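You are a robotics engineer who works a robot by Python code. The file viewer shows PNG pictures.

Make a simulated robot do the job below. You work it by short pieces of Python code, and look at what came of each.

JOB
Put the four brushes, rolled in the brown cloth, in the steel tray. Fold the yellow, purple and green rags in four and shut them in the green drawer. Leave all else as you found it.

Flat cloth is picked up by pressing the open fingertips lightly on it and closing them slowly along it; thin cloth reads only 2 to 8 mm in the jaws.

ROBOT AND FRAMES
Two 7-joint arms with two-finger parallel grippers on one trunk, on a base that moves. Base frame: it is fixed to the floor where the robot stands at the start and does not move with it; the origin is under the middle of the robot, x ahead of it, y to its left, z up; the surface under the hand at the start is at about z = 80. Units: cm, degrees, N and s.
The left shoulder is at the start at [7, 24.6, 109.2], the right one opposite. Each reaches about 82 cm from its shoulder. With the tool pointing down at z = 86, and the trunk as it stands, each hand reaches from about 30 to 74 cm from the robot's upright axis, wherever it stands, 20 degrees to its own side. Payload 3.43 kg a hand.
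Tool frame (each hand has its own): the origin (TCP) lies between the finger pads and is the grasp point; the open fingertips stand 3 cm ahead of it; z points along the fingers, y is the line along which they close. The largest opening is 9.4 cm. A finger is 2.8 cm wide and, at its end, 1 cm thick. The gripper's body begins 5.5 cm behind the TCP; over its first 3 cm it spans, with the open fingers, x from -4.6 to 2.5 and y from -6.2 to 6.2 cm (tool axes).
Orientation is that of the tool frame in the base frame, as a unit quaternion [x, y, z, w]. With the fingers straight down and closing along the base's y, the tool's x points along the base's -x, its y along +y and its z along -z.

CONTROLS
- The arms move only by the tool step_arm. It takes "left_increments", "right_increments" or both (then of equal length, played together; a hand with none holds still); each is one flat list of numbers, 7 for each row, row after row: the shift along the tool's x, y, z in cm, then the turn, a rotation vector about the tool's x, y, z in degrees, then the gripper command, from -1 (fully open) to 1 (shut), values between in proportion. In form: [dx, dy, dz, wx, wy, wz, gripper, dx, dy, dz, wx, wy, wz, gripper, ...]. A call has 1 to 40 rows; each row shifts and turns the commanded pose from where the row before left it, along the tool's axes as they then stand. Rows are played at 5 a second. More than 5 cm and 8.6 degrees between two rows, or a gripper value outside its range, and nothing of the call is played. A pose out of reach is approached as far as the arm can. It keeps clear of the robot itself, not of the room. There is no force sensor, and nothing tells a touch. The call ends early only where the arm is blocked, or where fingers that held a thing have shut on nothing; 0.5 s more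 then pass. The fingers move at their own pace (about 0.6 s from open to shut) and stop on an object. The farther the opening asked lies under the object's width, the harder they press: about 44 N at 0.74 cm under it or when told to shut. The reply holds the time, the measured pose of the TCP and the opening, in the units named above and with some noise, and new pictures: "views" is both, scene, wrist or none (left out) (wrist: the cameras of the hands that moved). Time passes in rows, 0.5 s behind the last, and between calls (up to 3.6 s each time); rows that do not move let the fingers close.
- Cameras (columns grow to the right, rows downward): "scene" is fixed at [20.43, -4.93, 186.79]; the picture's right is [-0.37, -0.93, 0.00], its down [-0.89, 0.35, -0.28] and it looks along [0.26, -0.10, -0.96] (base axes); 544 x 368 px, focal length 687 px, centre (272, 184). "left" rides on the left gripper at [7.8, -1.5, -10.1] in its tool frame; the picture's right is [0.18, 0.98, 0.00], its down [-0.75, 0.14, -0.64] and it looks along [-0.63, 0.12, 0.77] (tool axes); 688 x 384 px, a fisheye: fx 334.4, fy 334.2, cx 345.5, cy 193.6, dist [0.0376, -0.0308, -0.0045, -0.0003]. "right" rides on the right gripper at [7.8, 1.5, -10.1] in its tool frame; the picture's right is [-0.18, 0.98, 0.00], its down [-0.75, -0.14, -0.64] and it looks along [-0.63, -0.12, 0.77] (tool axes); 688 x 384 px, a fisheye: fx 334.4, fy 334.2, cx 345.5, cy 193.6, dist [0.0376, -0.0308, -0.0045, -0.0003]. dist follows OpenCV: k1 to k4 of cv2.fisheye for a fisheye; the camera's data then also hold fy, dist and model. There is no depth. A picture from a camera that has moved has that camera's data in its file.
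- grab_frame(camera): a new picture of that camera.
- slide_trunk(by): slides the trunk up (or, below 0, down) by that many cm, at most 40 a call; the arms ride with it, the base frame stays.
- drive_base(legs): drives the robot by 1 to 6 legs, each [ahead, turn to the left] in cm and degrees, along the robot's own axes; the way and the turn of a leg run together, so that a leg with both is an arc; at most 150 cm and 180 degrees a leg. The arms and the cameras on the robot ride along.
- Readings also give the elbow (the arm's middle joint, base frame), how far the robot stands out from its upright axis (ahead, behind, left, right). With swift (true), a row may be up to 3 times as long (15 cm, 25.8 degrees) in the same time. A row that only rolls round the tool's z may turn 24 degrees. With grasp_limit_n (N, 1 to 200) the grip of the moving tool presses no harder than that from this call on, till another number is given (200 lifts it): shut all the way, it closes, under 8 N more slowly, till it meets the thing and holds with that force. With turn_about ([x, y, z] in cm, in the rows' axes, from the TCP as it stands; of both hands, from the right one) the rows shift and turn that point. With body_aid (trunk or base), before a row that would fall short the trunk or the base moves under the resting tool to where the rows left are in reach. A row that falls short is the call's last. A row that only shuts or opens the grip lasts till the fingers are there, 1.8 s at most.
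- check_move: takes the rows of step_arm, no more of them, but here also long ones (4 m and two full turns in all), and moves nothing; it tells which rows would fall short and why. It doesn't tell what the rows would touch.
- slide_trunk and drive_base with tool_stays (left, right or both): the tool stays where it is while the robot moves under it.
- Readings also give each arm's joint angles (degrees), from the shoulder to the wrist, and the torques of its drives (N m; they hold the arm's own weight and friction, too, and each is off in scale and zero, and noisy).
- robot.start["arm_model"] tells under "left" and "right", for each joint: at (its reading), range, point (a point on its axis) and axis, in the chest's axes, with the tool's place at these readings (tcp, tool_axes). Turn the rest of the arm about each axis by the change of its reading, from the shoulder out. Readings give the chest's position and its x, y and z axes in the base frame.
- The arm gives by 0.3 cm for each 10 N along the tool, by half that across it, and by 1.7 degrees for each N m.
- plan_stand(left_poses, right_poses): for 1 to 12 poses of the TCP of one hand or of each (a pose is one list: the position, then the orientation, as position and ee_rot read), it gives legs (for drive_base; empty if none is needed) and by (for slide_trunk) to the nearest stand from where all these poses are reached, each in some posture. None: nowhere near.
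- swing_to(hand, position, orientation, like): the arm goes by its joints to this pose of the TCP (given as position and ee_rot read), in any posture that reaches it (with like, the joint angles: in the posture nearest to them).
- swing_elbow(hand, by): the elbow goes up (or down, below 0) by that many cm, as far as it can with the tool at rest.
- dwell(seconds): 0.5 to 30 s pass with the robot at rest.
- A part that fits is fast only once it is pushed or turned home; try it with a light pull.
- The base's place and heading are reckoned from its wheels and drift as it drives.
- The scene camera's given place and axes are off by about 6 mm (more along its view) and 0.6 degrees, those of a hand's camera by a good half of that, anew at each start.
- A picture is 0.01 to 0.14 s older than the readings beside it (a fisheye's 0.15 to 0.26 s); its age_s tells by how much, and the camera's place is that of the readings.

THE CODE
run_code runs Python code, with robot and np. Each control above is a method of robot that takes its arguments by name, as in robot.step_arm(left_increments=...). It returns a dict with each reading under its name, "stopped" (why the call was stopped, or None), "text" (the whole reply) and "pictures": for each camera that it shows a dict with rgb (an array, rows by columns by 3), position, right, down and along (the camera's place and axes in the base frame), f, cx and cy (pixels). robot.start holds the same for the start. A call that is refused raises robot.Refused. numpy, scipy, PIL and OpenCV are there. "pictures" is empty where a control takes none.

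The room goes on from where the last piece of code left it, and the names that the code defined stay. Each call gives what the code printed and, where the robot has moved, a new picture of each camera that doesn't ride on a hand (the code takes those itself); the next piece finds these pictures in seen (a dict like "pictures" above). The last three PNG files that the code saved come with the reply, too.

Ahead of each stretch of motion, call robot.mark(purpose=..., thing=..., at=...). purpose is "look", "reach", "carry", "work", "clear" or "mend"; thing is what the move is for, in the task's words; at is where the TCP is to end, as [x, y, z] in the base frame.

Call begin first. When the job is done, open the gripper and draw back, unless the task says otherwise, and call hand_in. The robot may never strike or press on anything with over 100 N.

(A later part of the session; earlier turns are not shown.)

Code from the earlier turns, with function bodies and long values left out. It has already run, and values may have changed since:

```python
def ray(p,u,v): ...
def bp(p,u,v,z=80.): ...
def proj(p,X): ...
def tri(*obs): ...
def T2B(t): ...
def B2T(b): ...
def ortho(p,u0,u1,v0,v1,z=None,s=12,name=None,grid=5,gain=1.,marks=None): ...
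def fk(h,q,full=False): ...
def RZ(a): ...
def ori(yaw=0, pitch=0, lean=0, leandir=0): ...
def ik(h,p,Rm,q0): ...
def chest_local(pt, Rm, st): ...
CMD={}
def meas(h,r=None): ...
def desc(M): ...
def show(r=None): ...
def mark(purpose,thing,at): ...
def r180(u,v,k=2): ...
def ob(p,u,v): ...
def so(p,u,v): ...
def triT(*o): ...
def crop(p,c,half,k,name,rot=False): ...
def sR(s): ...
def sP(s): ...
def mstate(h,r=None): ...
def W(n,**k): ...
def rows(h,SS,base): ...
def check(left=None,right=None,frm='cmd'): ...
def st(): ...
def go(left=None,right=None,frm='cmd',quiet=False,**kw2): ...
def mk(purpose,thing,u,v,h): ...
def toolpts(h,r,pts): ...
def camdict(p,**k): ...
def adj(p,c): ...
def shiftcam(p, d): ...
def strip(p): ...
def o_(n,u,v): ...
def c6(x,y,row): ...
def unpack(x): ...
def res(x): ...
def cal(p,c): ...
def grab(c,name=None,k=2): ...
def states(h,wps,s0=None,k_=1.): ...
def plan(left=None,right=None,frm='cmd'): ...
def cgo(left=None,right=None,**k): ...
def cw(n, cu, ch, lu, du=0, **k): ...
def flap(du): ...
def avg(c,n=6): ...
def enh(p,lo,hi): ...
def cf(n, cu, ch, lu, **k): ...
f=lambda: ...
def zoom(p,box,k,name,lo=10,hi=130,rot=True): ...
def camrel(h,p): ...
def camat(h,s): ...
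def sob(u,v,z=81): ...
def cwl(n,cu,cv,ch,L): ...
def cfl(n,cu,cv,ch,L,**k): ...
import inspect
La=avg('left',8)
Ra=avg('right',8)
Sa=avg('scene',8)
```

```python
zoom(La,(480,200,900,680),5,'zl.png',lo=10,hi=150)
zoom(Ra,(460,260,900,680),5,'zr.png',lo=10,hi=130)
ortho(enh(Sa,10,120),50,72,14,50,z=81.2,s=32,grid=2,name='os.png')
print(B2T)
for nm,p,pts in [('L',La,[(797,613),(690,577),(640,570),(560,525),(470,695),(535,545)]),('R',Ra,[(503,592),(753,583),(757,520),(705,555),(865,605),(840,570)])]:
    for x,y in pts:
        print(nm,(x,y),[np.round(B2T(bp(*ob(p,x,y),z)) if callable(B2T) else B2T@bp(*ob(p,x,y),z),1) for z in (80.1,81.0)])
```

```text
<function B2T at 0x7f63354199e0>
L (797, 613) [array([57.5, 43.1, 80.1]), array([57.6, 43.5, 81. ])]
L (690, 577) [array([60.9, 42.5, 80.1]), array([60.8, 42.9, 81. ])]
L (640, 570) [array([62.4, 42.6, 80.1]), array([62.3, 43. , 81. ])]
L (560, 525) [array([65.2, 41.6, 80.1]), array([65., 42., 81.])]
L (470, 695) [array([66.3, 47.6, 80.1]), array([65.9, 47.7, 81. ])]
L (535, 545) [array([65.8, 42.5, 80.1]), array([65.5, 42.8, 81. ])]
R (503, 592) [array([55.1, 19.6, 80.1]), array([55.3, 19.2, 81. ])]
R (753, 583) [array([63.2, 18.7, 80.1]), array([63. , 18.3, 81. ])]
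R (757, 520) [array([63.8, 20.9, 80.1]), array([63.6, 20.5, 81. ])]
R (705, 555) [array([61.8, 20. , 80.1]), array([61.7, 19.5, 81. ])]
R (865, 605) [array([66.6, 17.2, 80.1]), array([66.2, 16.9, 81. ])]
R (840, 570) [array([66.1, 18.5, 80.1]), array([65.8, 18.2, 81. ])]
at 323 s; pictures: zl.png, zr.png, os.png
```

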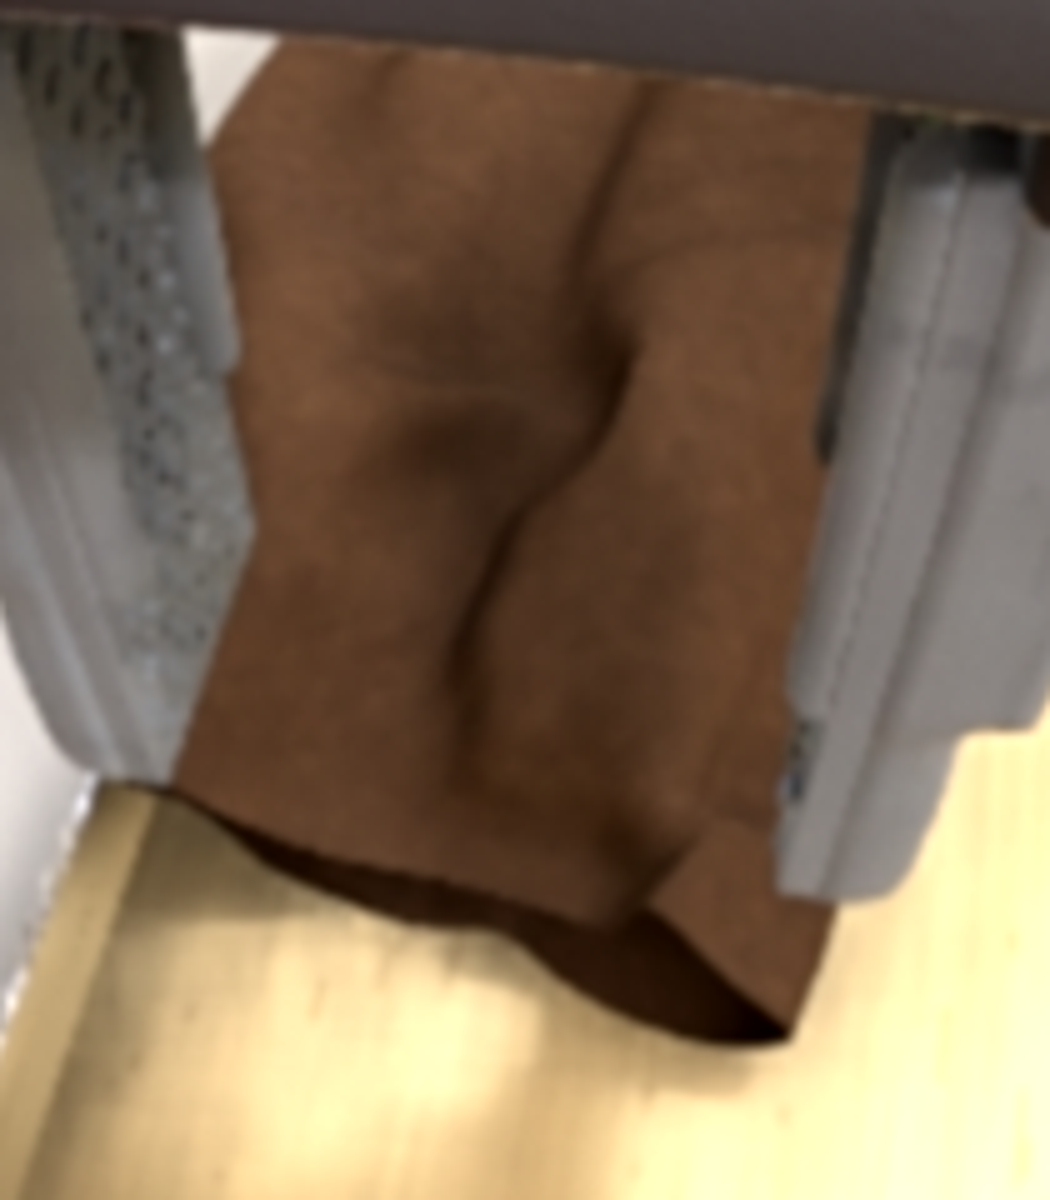

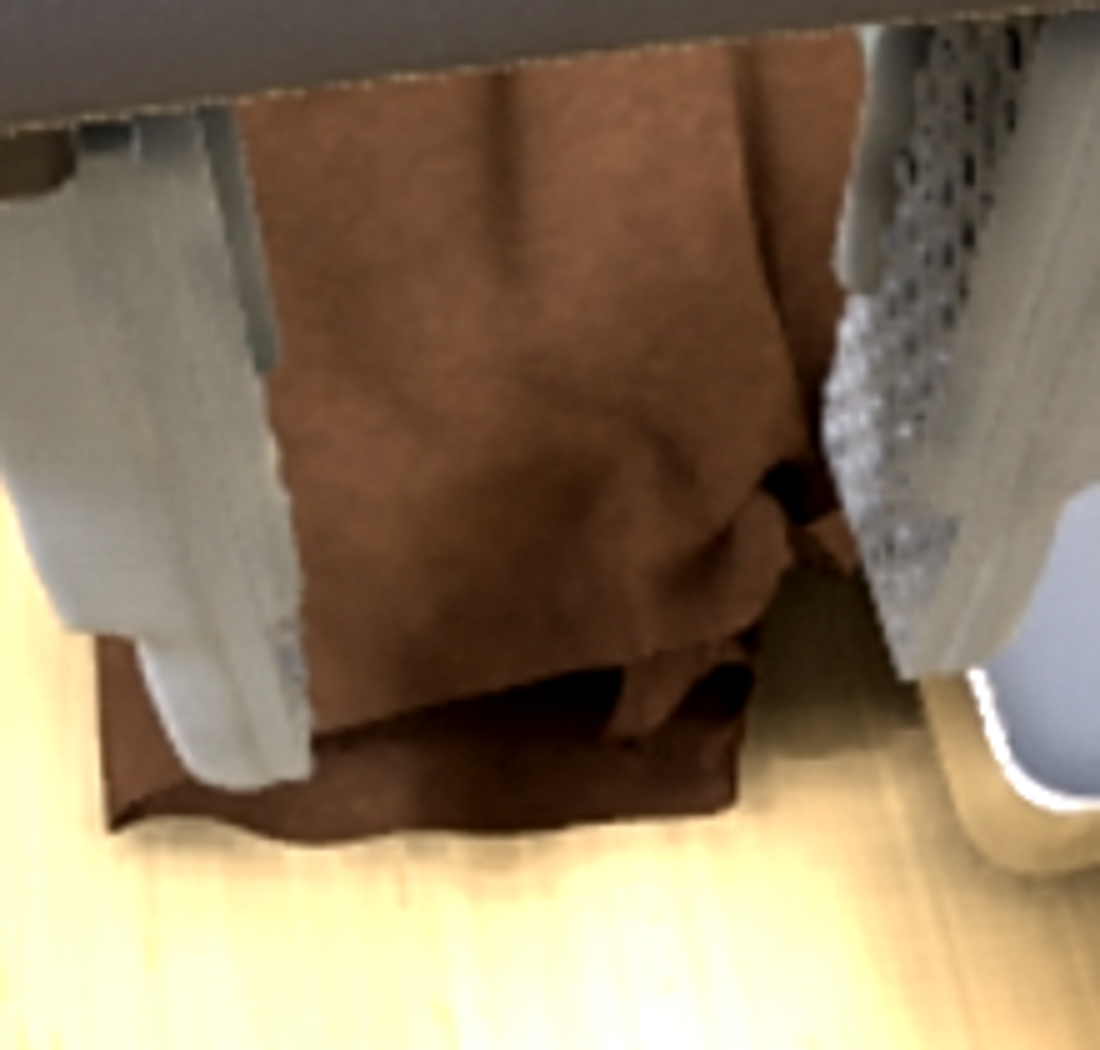

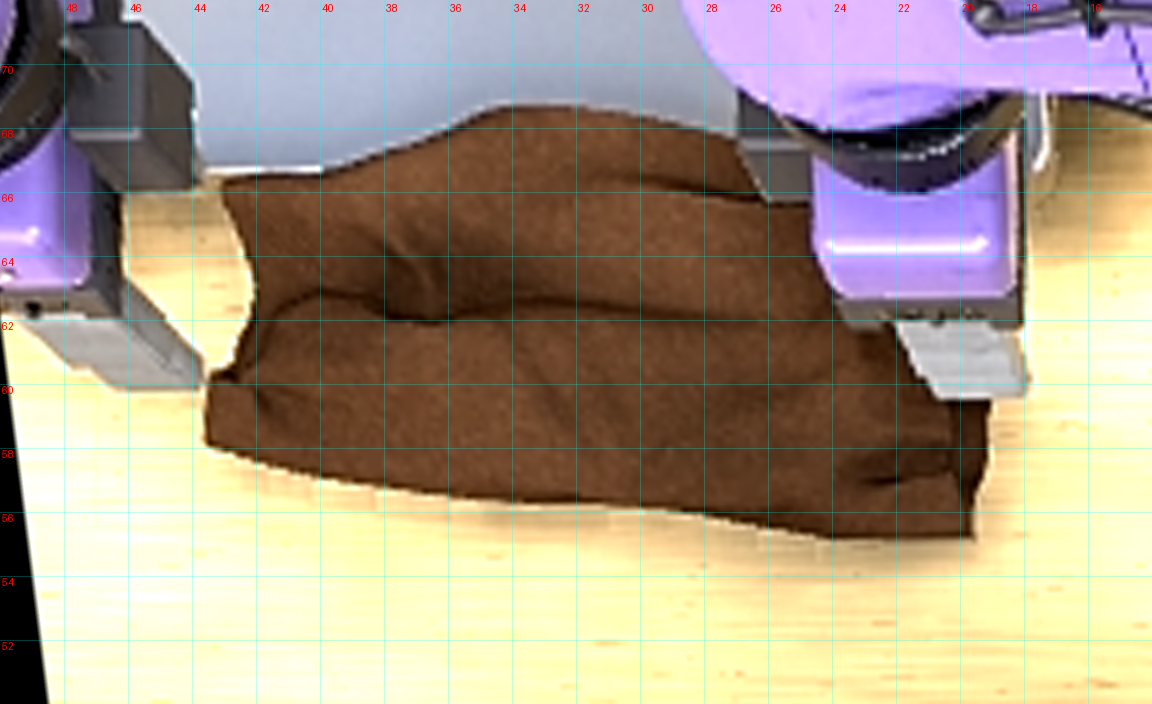

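```python
mk('mend','brown cloth',66.0,40.3,6.0)
Lw=[W(12,u=66.0,v=40.3,h=6.0,yaw=180,lu=10,lv=0,w=3.2)]
Rw=[W(12,u=66.0,v=24.3,h=6.0,yaw=180,lu=10,lv=0,w=3.2)]
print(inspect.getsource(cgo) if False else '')
r=cgo(Lw,Rw)
st()
La=avg('left',4); Ra=avg('right',4)
grab('left','l.png'); grab('right','r.png'); grab('scene','s.png')
```

```text
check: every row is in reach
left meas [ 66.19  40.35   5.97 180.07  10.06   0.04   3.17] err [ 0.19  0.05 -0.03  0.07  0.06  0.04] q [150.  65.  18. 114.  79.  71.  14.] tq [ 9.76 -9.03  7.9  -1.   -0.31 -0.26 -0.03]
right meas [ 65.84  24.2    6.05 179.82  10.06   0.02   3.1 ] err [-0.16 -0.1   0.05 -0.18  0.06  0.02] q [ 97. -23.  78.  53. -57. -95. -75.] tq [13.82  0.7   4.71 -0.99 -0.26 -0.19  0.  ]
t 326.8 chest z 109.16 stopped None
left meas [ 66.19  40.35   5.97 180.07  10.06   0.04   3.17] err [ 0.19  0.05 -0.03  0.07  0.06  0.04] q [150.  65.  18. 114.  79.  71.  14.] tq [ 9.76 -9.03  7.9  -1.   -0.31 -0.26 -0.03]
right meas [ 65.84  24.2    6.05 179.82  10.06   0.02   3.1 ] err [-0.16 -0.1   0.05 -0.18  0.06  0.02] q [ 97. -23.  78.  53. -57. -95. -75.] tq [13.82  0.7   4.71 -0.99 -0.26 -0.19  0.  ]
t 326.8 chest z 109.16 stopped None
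at 327 s; pictures: scene, l.png, r.png, s.png
```

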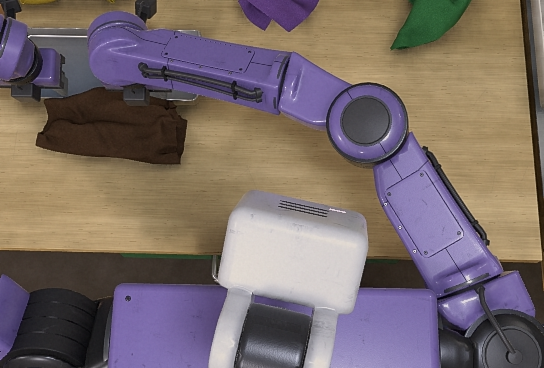

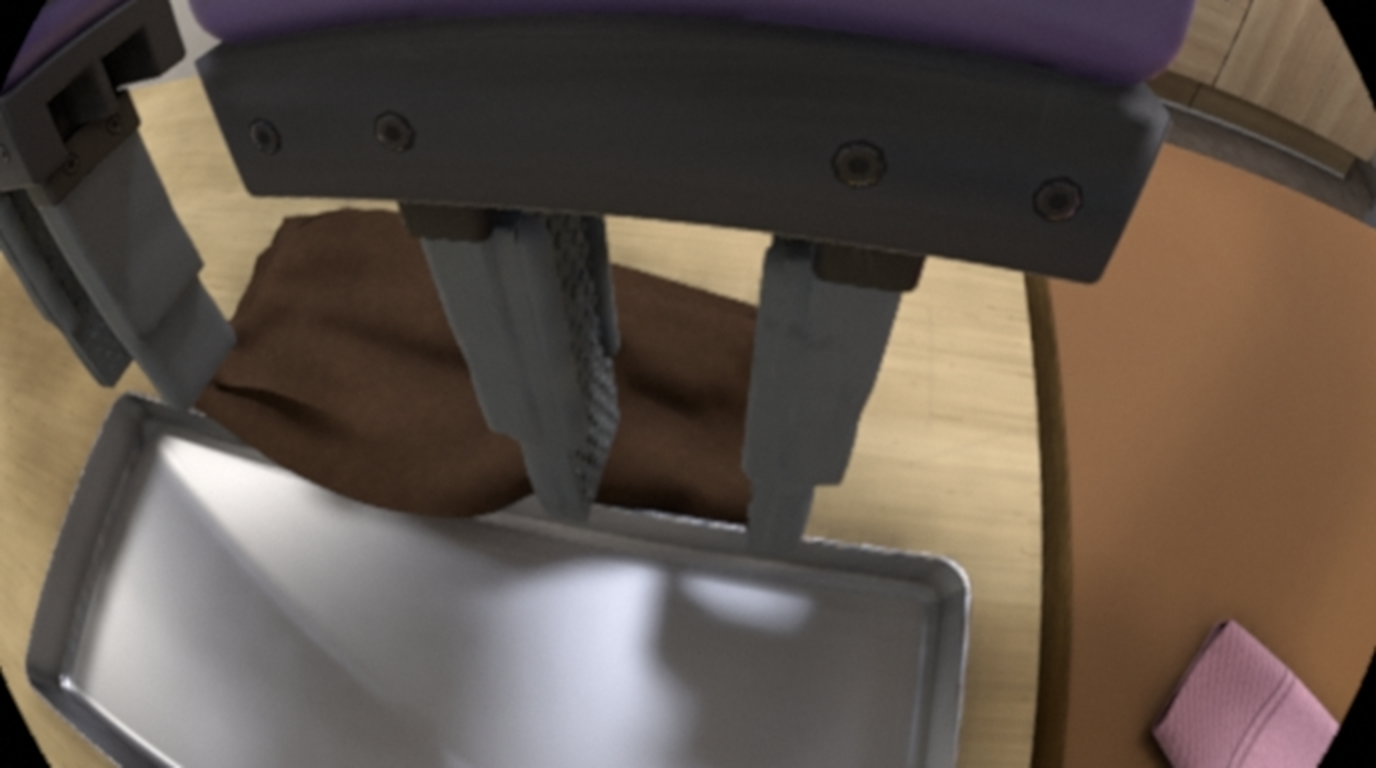

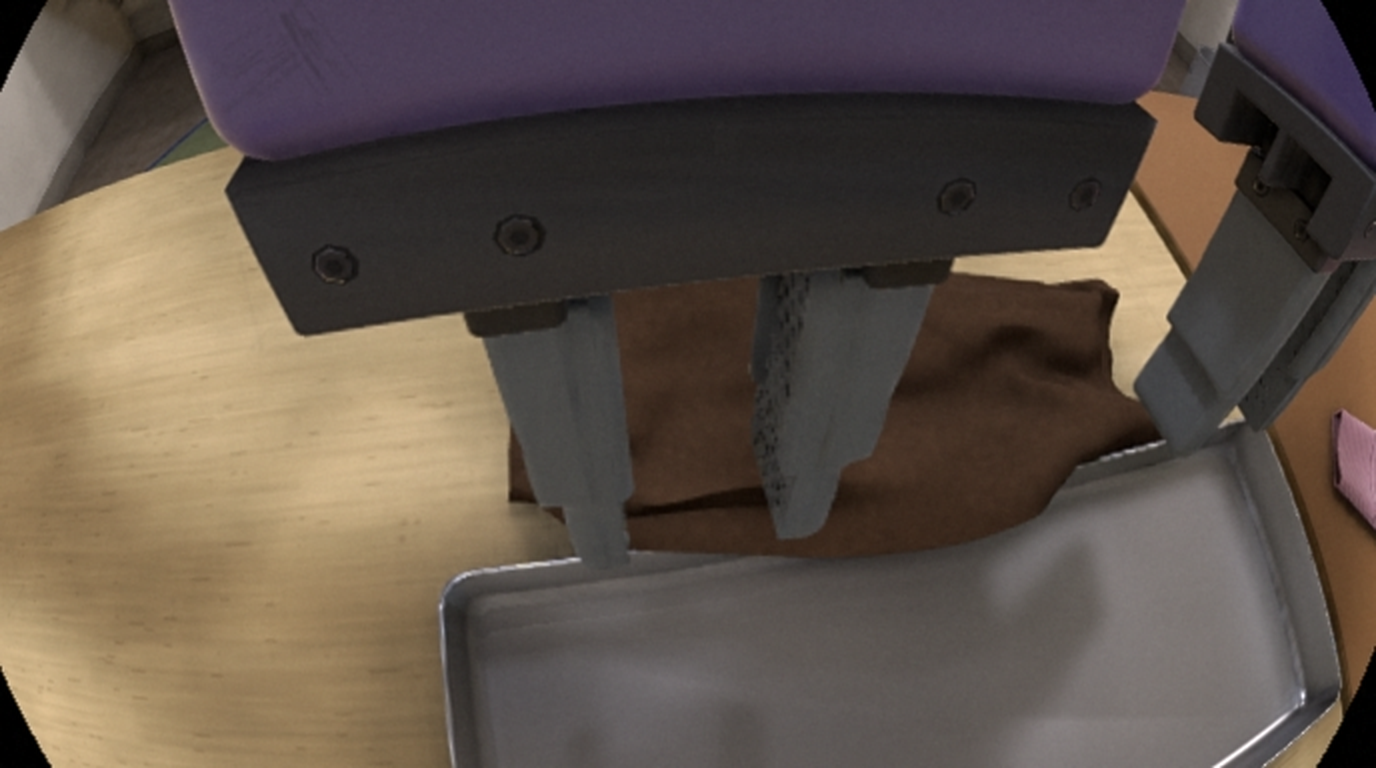

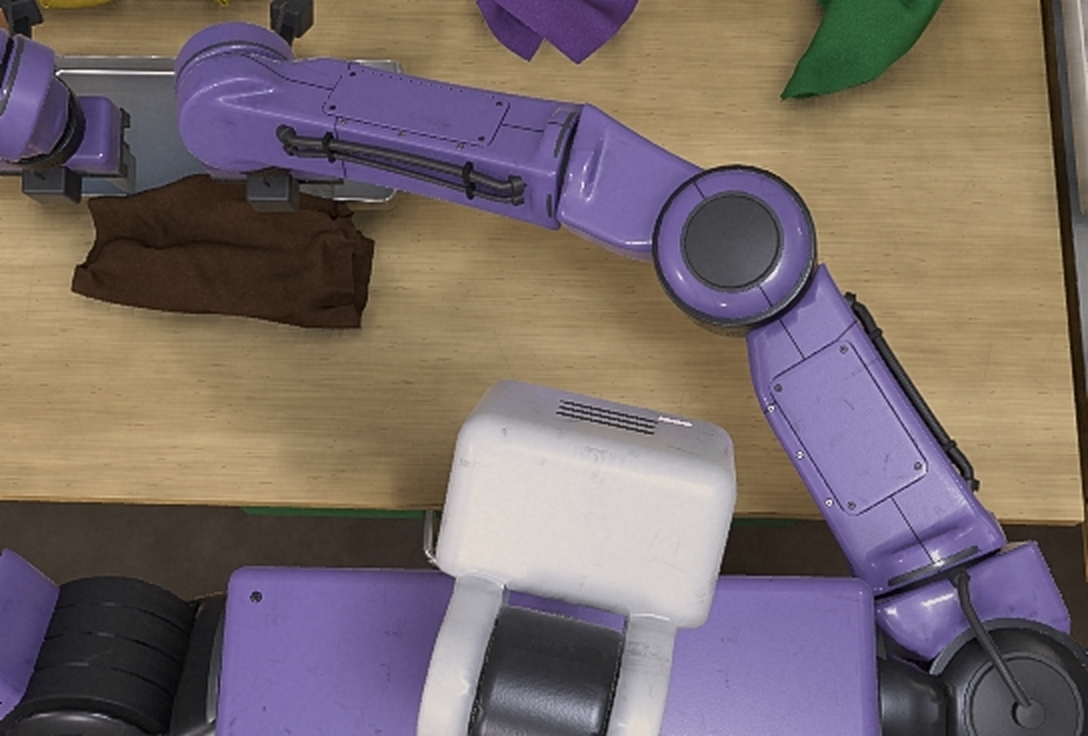

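```python
mk('mend','brown cloth',66.4,31.5,2.6)
Lw=[W(5,u=66.4,v=31.5,h=4.6,lu=0,w=3.6),W(3,h=2.6),W(1),W(6,w=0),W(1),W(3,u=65.6,h=5.0)]
Rw=[W(5,u=66.0,v=13.0,h=8.0,lu=10),W(3),W(1),W(6),W(1),W(3)]
r=cgo(Lw,Rw,grasp_limit_n=25,quiet=True)
st()
grab('left','l.png'); grab('right','r.png'); grab('scene','s.png')
```

```text
check: every row is in reach
left meas [ 65.79  31.55   4.94 180.16   0.11   0.02   0.2 ] err [ 0.19  0.05 -0.06  0.16  0.11  0.02] q [134.  49.  32. 109.  91.  73.  21.] tq [11.76 -4.82  7.12 -1.78 -0.09  0.04 -0.04]
right meas [ 65.82  12.97   8.03 179.82   9.95  -0.     3.1 ] err [-0.18 -0.03  0.03 -0.18 -0.05 -0.  ] q [102.   2.  78.  84. -58. -94. -70.] tq [14.21  0.71  6.64 -0.93 -0.21 -0.26  0.  ]
t 337.4 chest z 109.29 stopped None
at 337 s; pictures: scene, l.png, r.png, s.png
```

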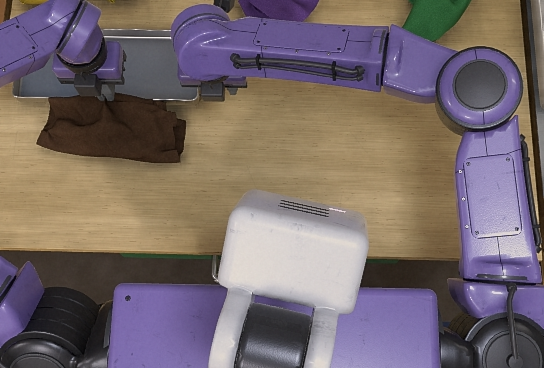

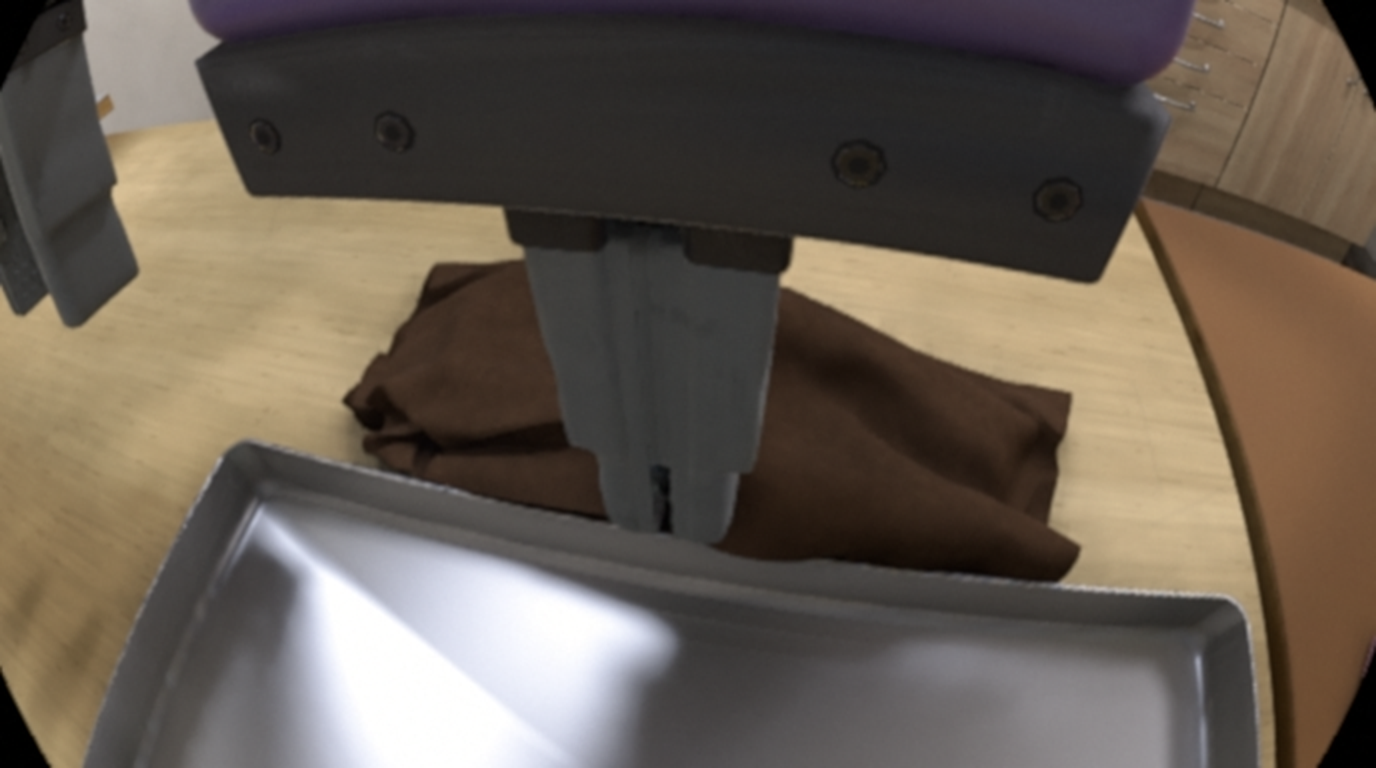

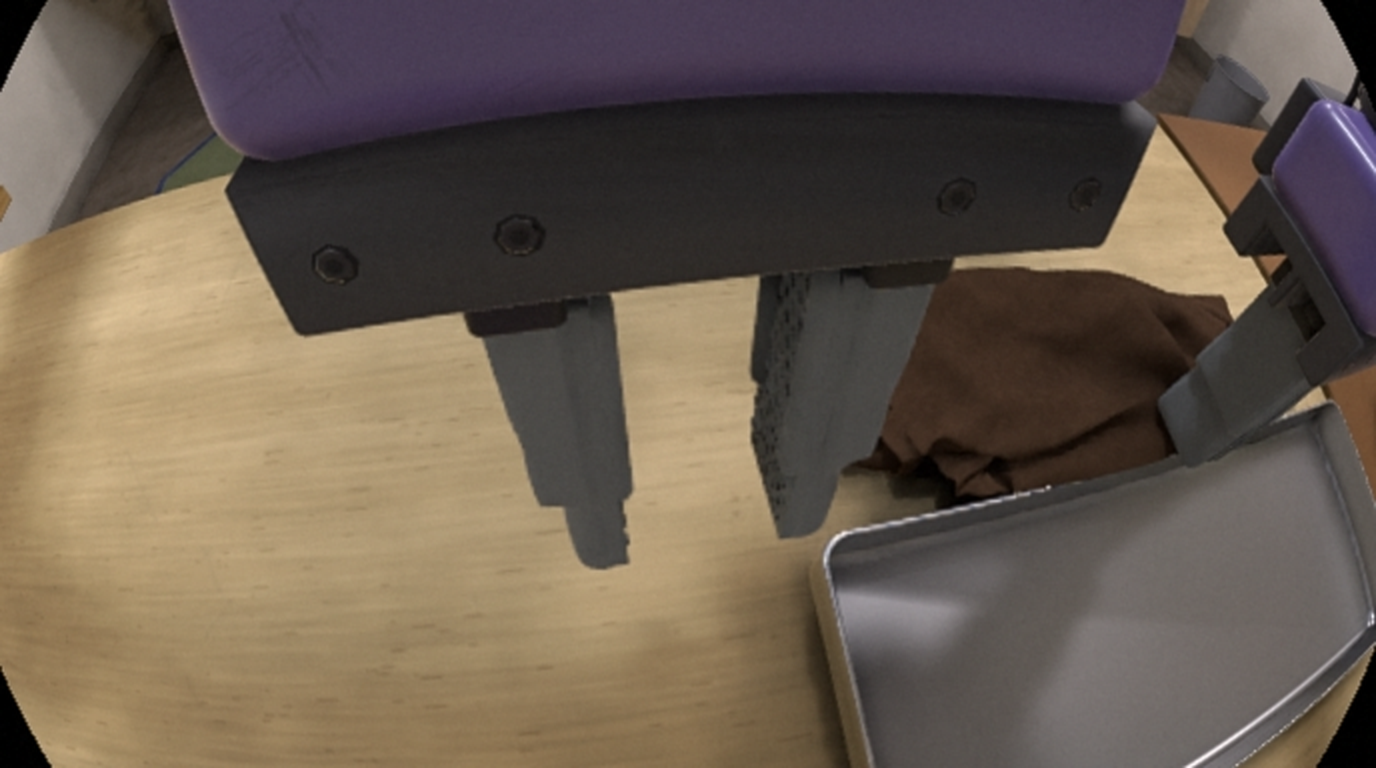

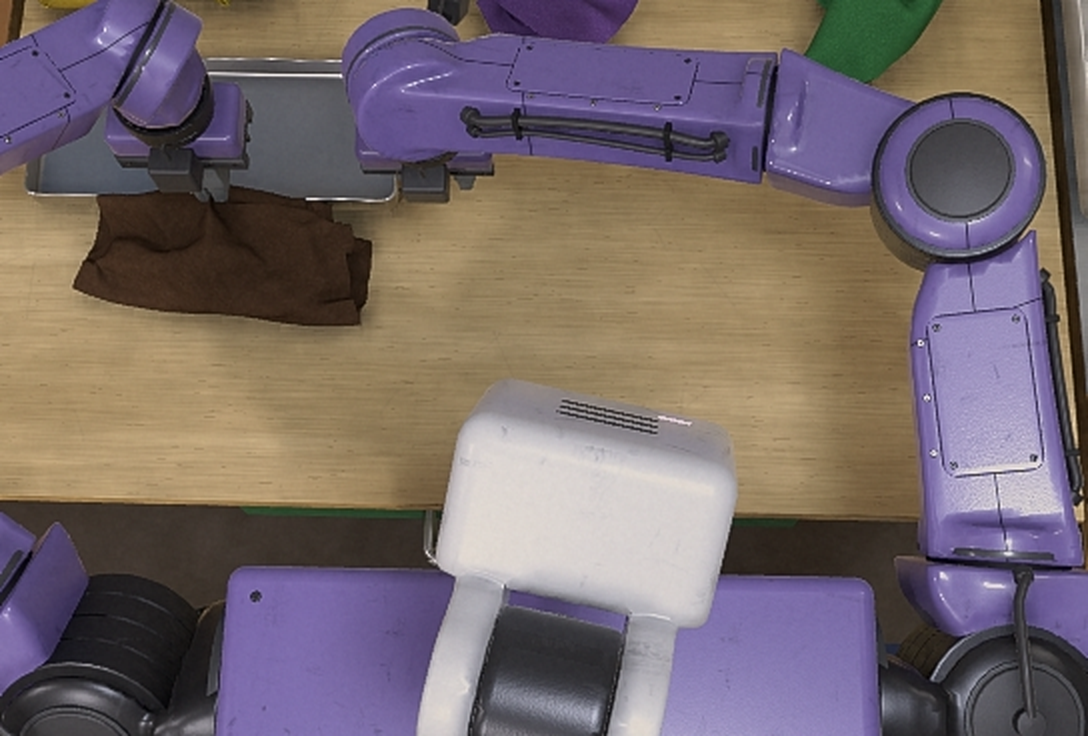

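```python
mk('mend','brown cloth',47.0,31.5,5.0)
Lw=[W(3,u=62.0,h=9.0),W(3,u=56.5,h=11.0,lu=-3),W(3,u=51.0,h=9.5,lu=-7),W(3,u=47.0,h=5.5,lu=-10)]
r=cgo(Lw,None,quiet=True)
st()
grab('left','l.png'); grab('right','r.png'); S=grab('scene','s.png')
```

```text
check: every row is in reach
left meas [ 47.2   31.49   5.49 180.19 -10.06  -0.05   0.2 ] err [ 0.2  -0.01 -0.01  0.19 -0.06 -0.05] q [152.  82.  22. 142.  65. 105.  21.] tq [ 5.63 -9.04  6.53  0.05  0.09  0.06  0.  ]
right meas [ 65.82  12.98   8.03 179.82   9.95  -0.     3.1 ] err [-0.18 -0.02  0.03 -0.18 -0.05 -0.  ] q [102.   2.  78.  84. -58. -94. -70.] tq [14.09  0.22  6.56 -1.24 -0.22 -0.26 -0.01]
t 340.4 chest z 109.22 stopped None
at 340 s; pictures: scene, l.png, r.png, s.png
```

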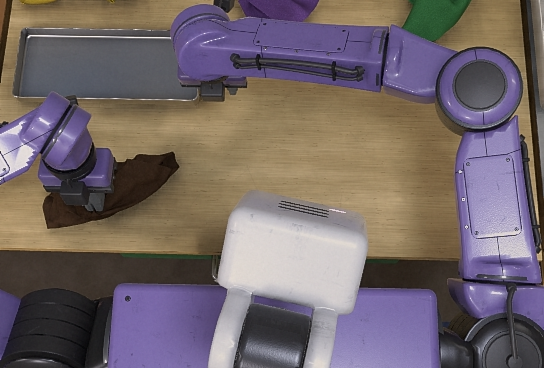

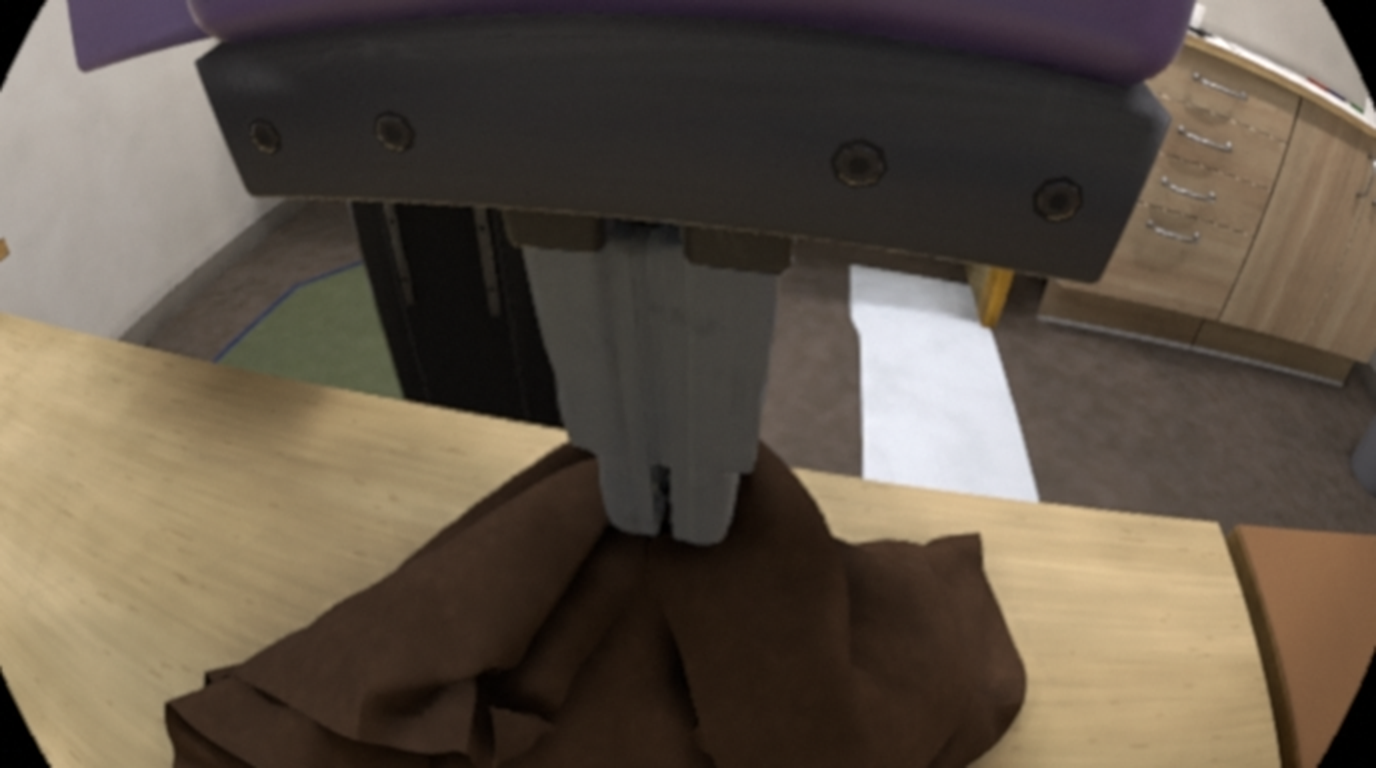

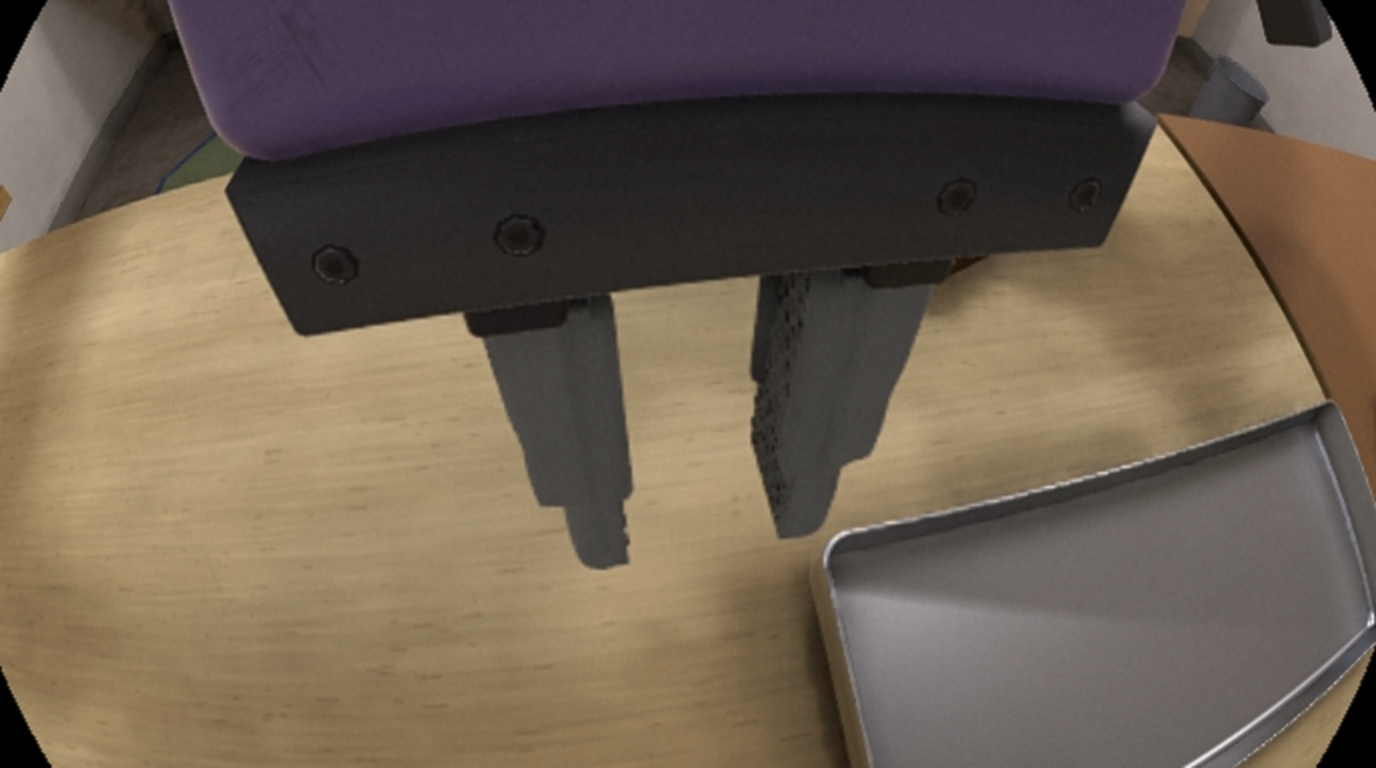

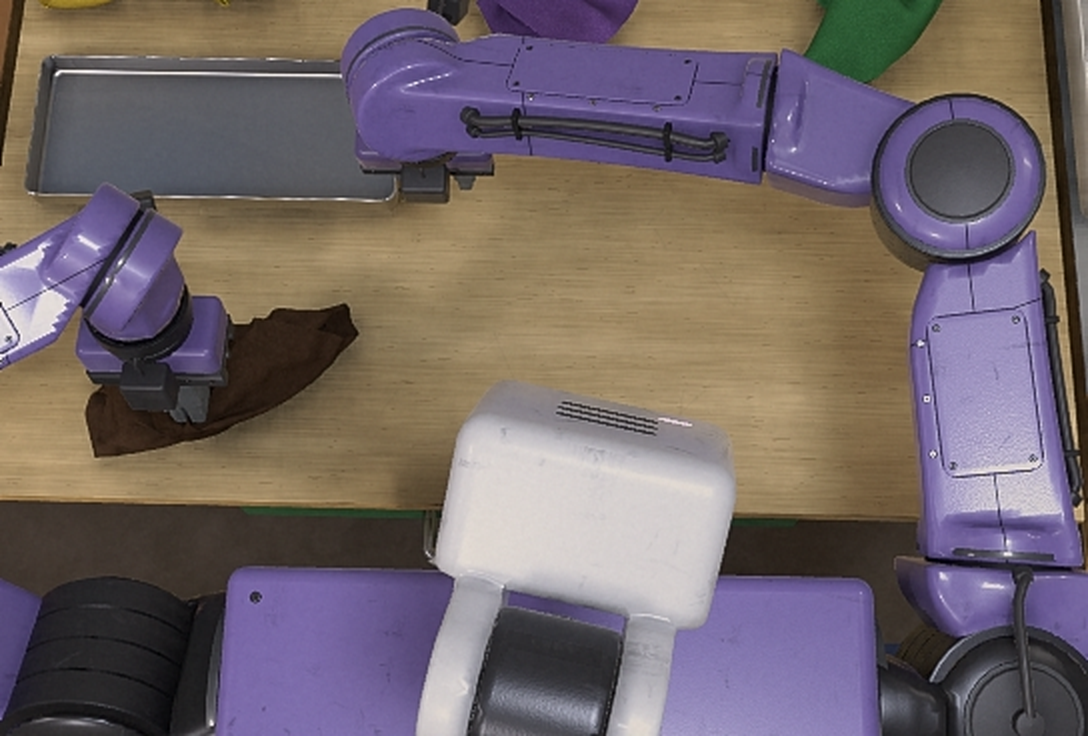

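```python
La=avg('left',8); Sa=avg('scene',8)
zoom(La,(120,400,1080,768),3,'zl.png',lo=8,hi=110)
ortho(enh(Sa,10,120),40,62,14,46,z=81.2,s=32,grid=2,name='os.png')
print(robot.dwell.__doc__)
```

```text
None
at 340 s; pictures: zl.png, os.png
```

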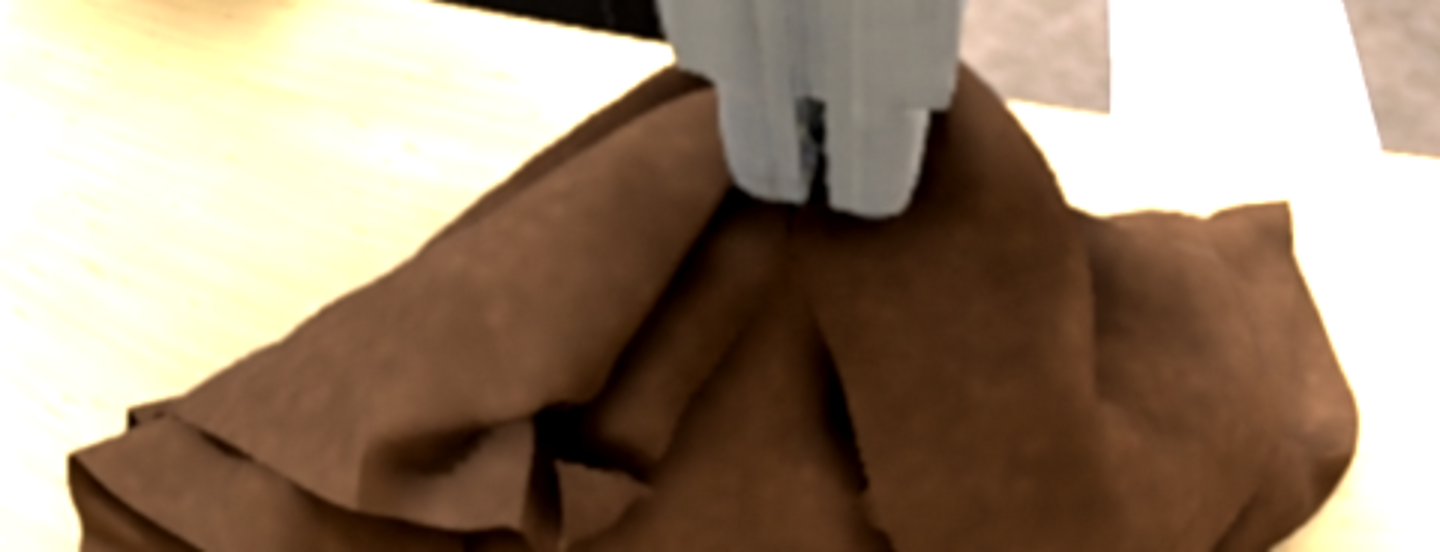

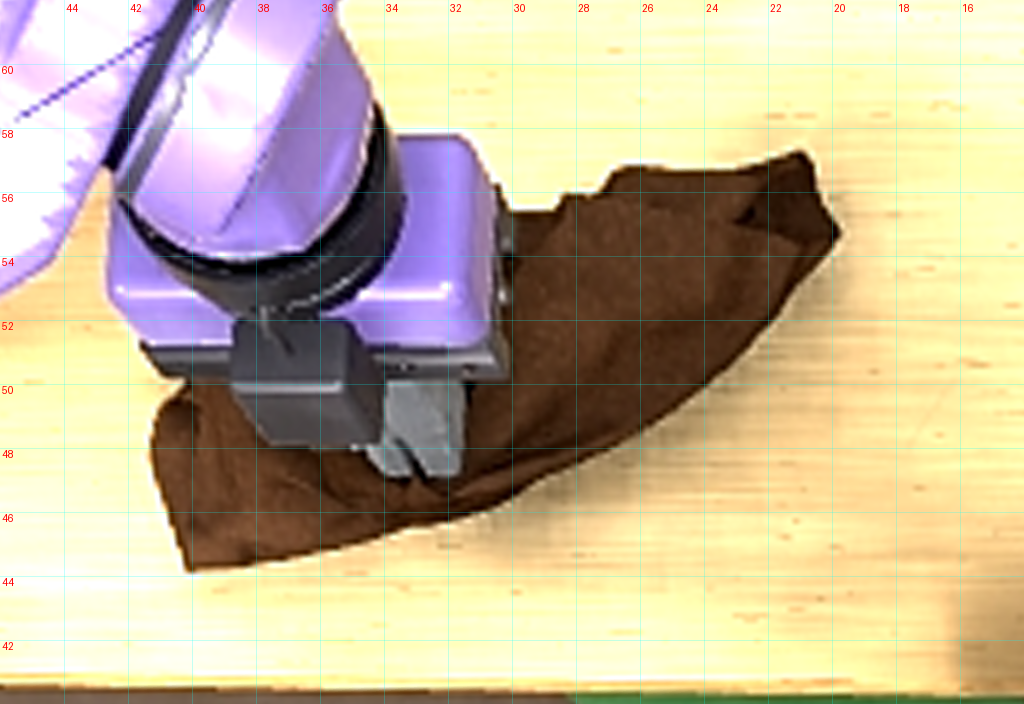

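```python
mk('mend','brown cloth',53.0,14.0,6.0)
Rw=[W(6,u=52.0,v=14.0,h=5.0,yaw=165,lu=0,lv=10)]
r=cgo(None,Rw,quiet=True)
st()
Ra=avg('right',8)
grab('right','r.png')
zoom(Ra,(760,240,1376,768),4,'zr.png',lo=8,hi=120)
```

```text
check: every row is in reach
left meas [ 47.22  31.46   5.48 180.19 -10.03  -0.16   0.2 ] err [ 0.22 -0.04 -0.02  0.19 -0.03 -0.16] q [152.  82.  22. 142.  65. 105.  21.] tq [ 6.04 -9.07  6.49  0.51 -0.03  0.12 -0.02]
right meas [ 51.92  13.91   5.1  165.05   0.12  10.01   3.1 ] err [-0.08 -0.09  0.1   0.05  0.12  0.01] q [102.   9.  77. 109. -62. -78. -45.] tq [11.81 -0.24  6.61 -0.49  0.03  0.01  0.01]
t 342.2 chest z 109.21 stopped None
at 342 s; pictures: scene, r.png, zr.png
```

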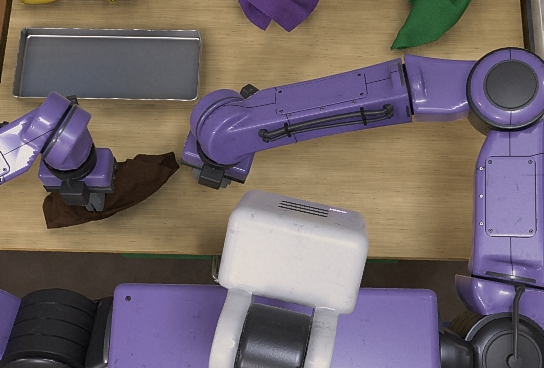

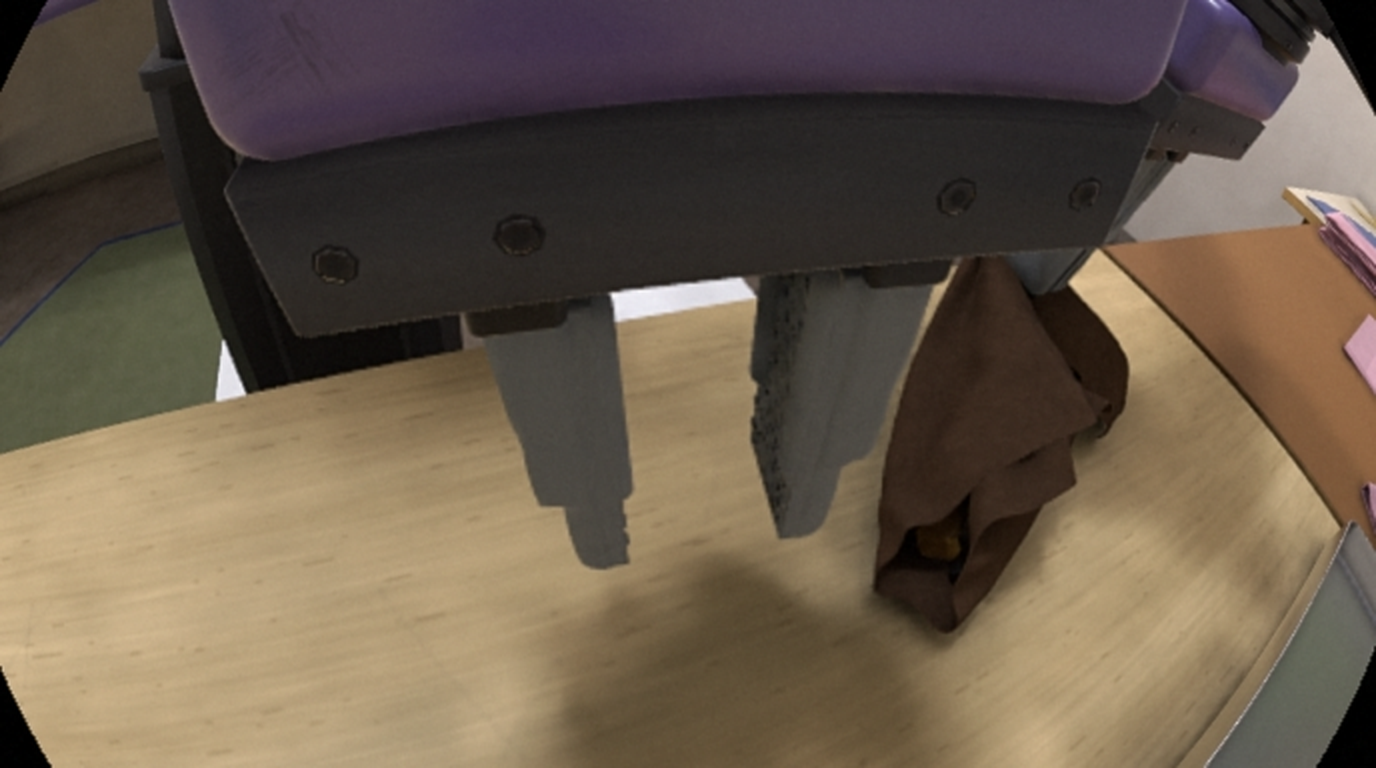

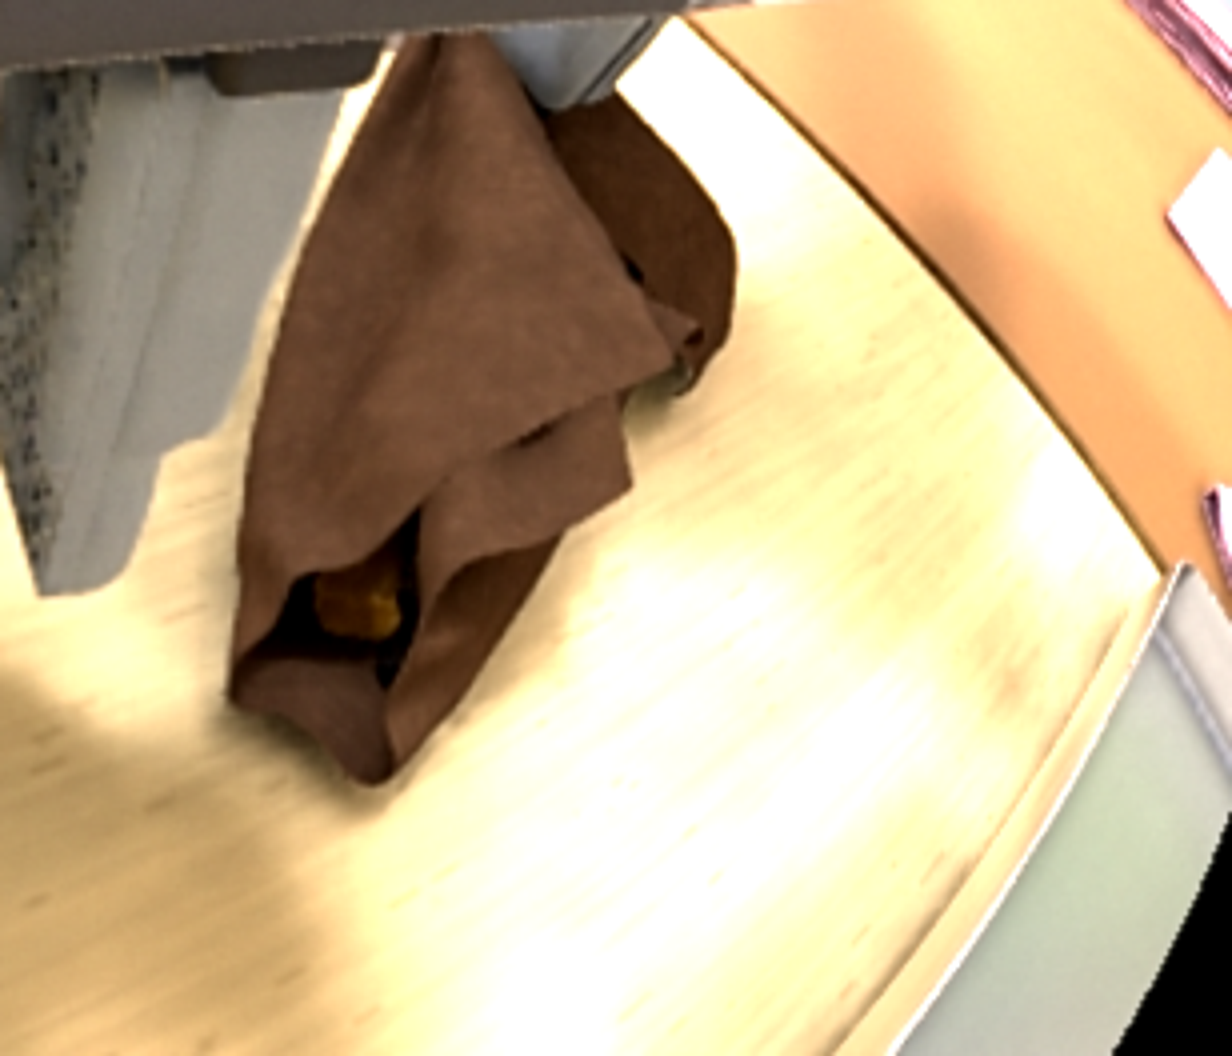

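```python
mk('mend','brushes in the brown cloth',60.0,3.0,14.0)
Lw=[W(4,u=51.0,v=30.5,h=10.0,lu=-3),W(3,u=52.0,v=30.0,h=14.0,lu=0),W(11,u=60.0,v=4.0,h=14.0),W(2)]
Rw=[W(4,u=56,v=4,h=7,yaw=170,lv=5),W(3,u=58,v=-5,h=7,lv=0),W(11,u=62,v=-19,h=6,yaw=180),W(2)]
r=cgo(Lw,Rw,quiet=True)
st()
Ra=avg('right',4)
grab('right','r.png');grab('left','l.png'); S=grab('scene','s.png')
```

```text
check: every row is in reach
left meas [ 60.25   3.99  13.99 180.16   0.14  -0.09   0.2 ] err [ 0.25 -0.01 -0.01  0.16  0.14 -0.09] q [123.  18.  68. 104.  94.  88.  49.] tq [11.97  2.55  7.89 -2.5  -0.15 -0.01 -0.06]
right meas [ 61.86 -19.1    6.06 179.92  -0.25   0.07   3.1 ] err [-0.14 -0.1   0.06 -0.08 -0.25  0.07] q [104.  61.  73. 118. -56. -99. -93.] tq [11.66 -1.8   6.3  -0.03 -0.06 -0.22  0.01]
t 346.3 chest z 109.32 stopped None
at 347 s; pictures: scene, r.png, l.png, s.png
```

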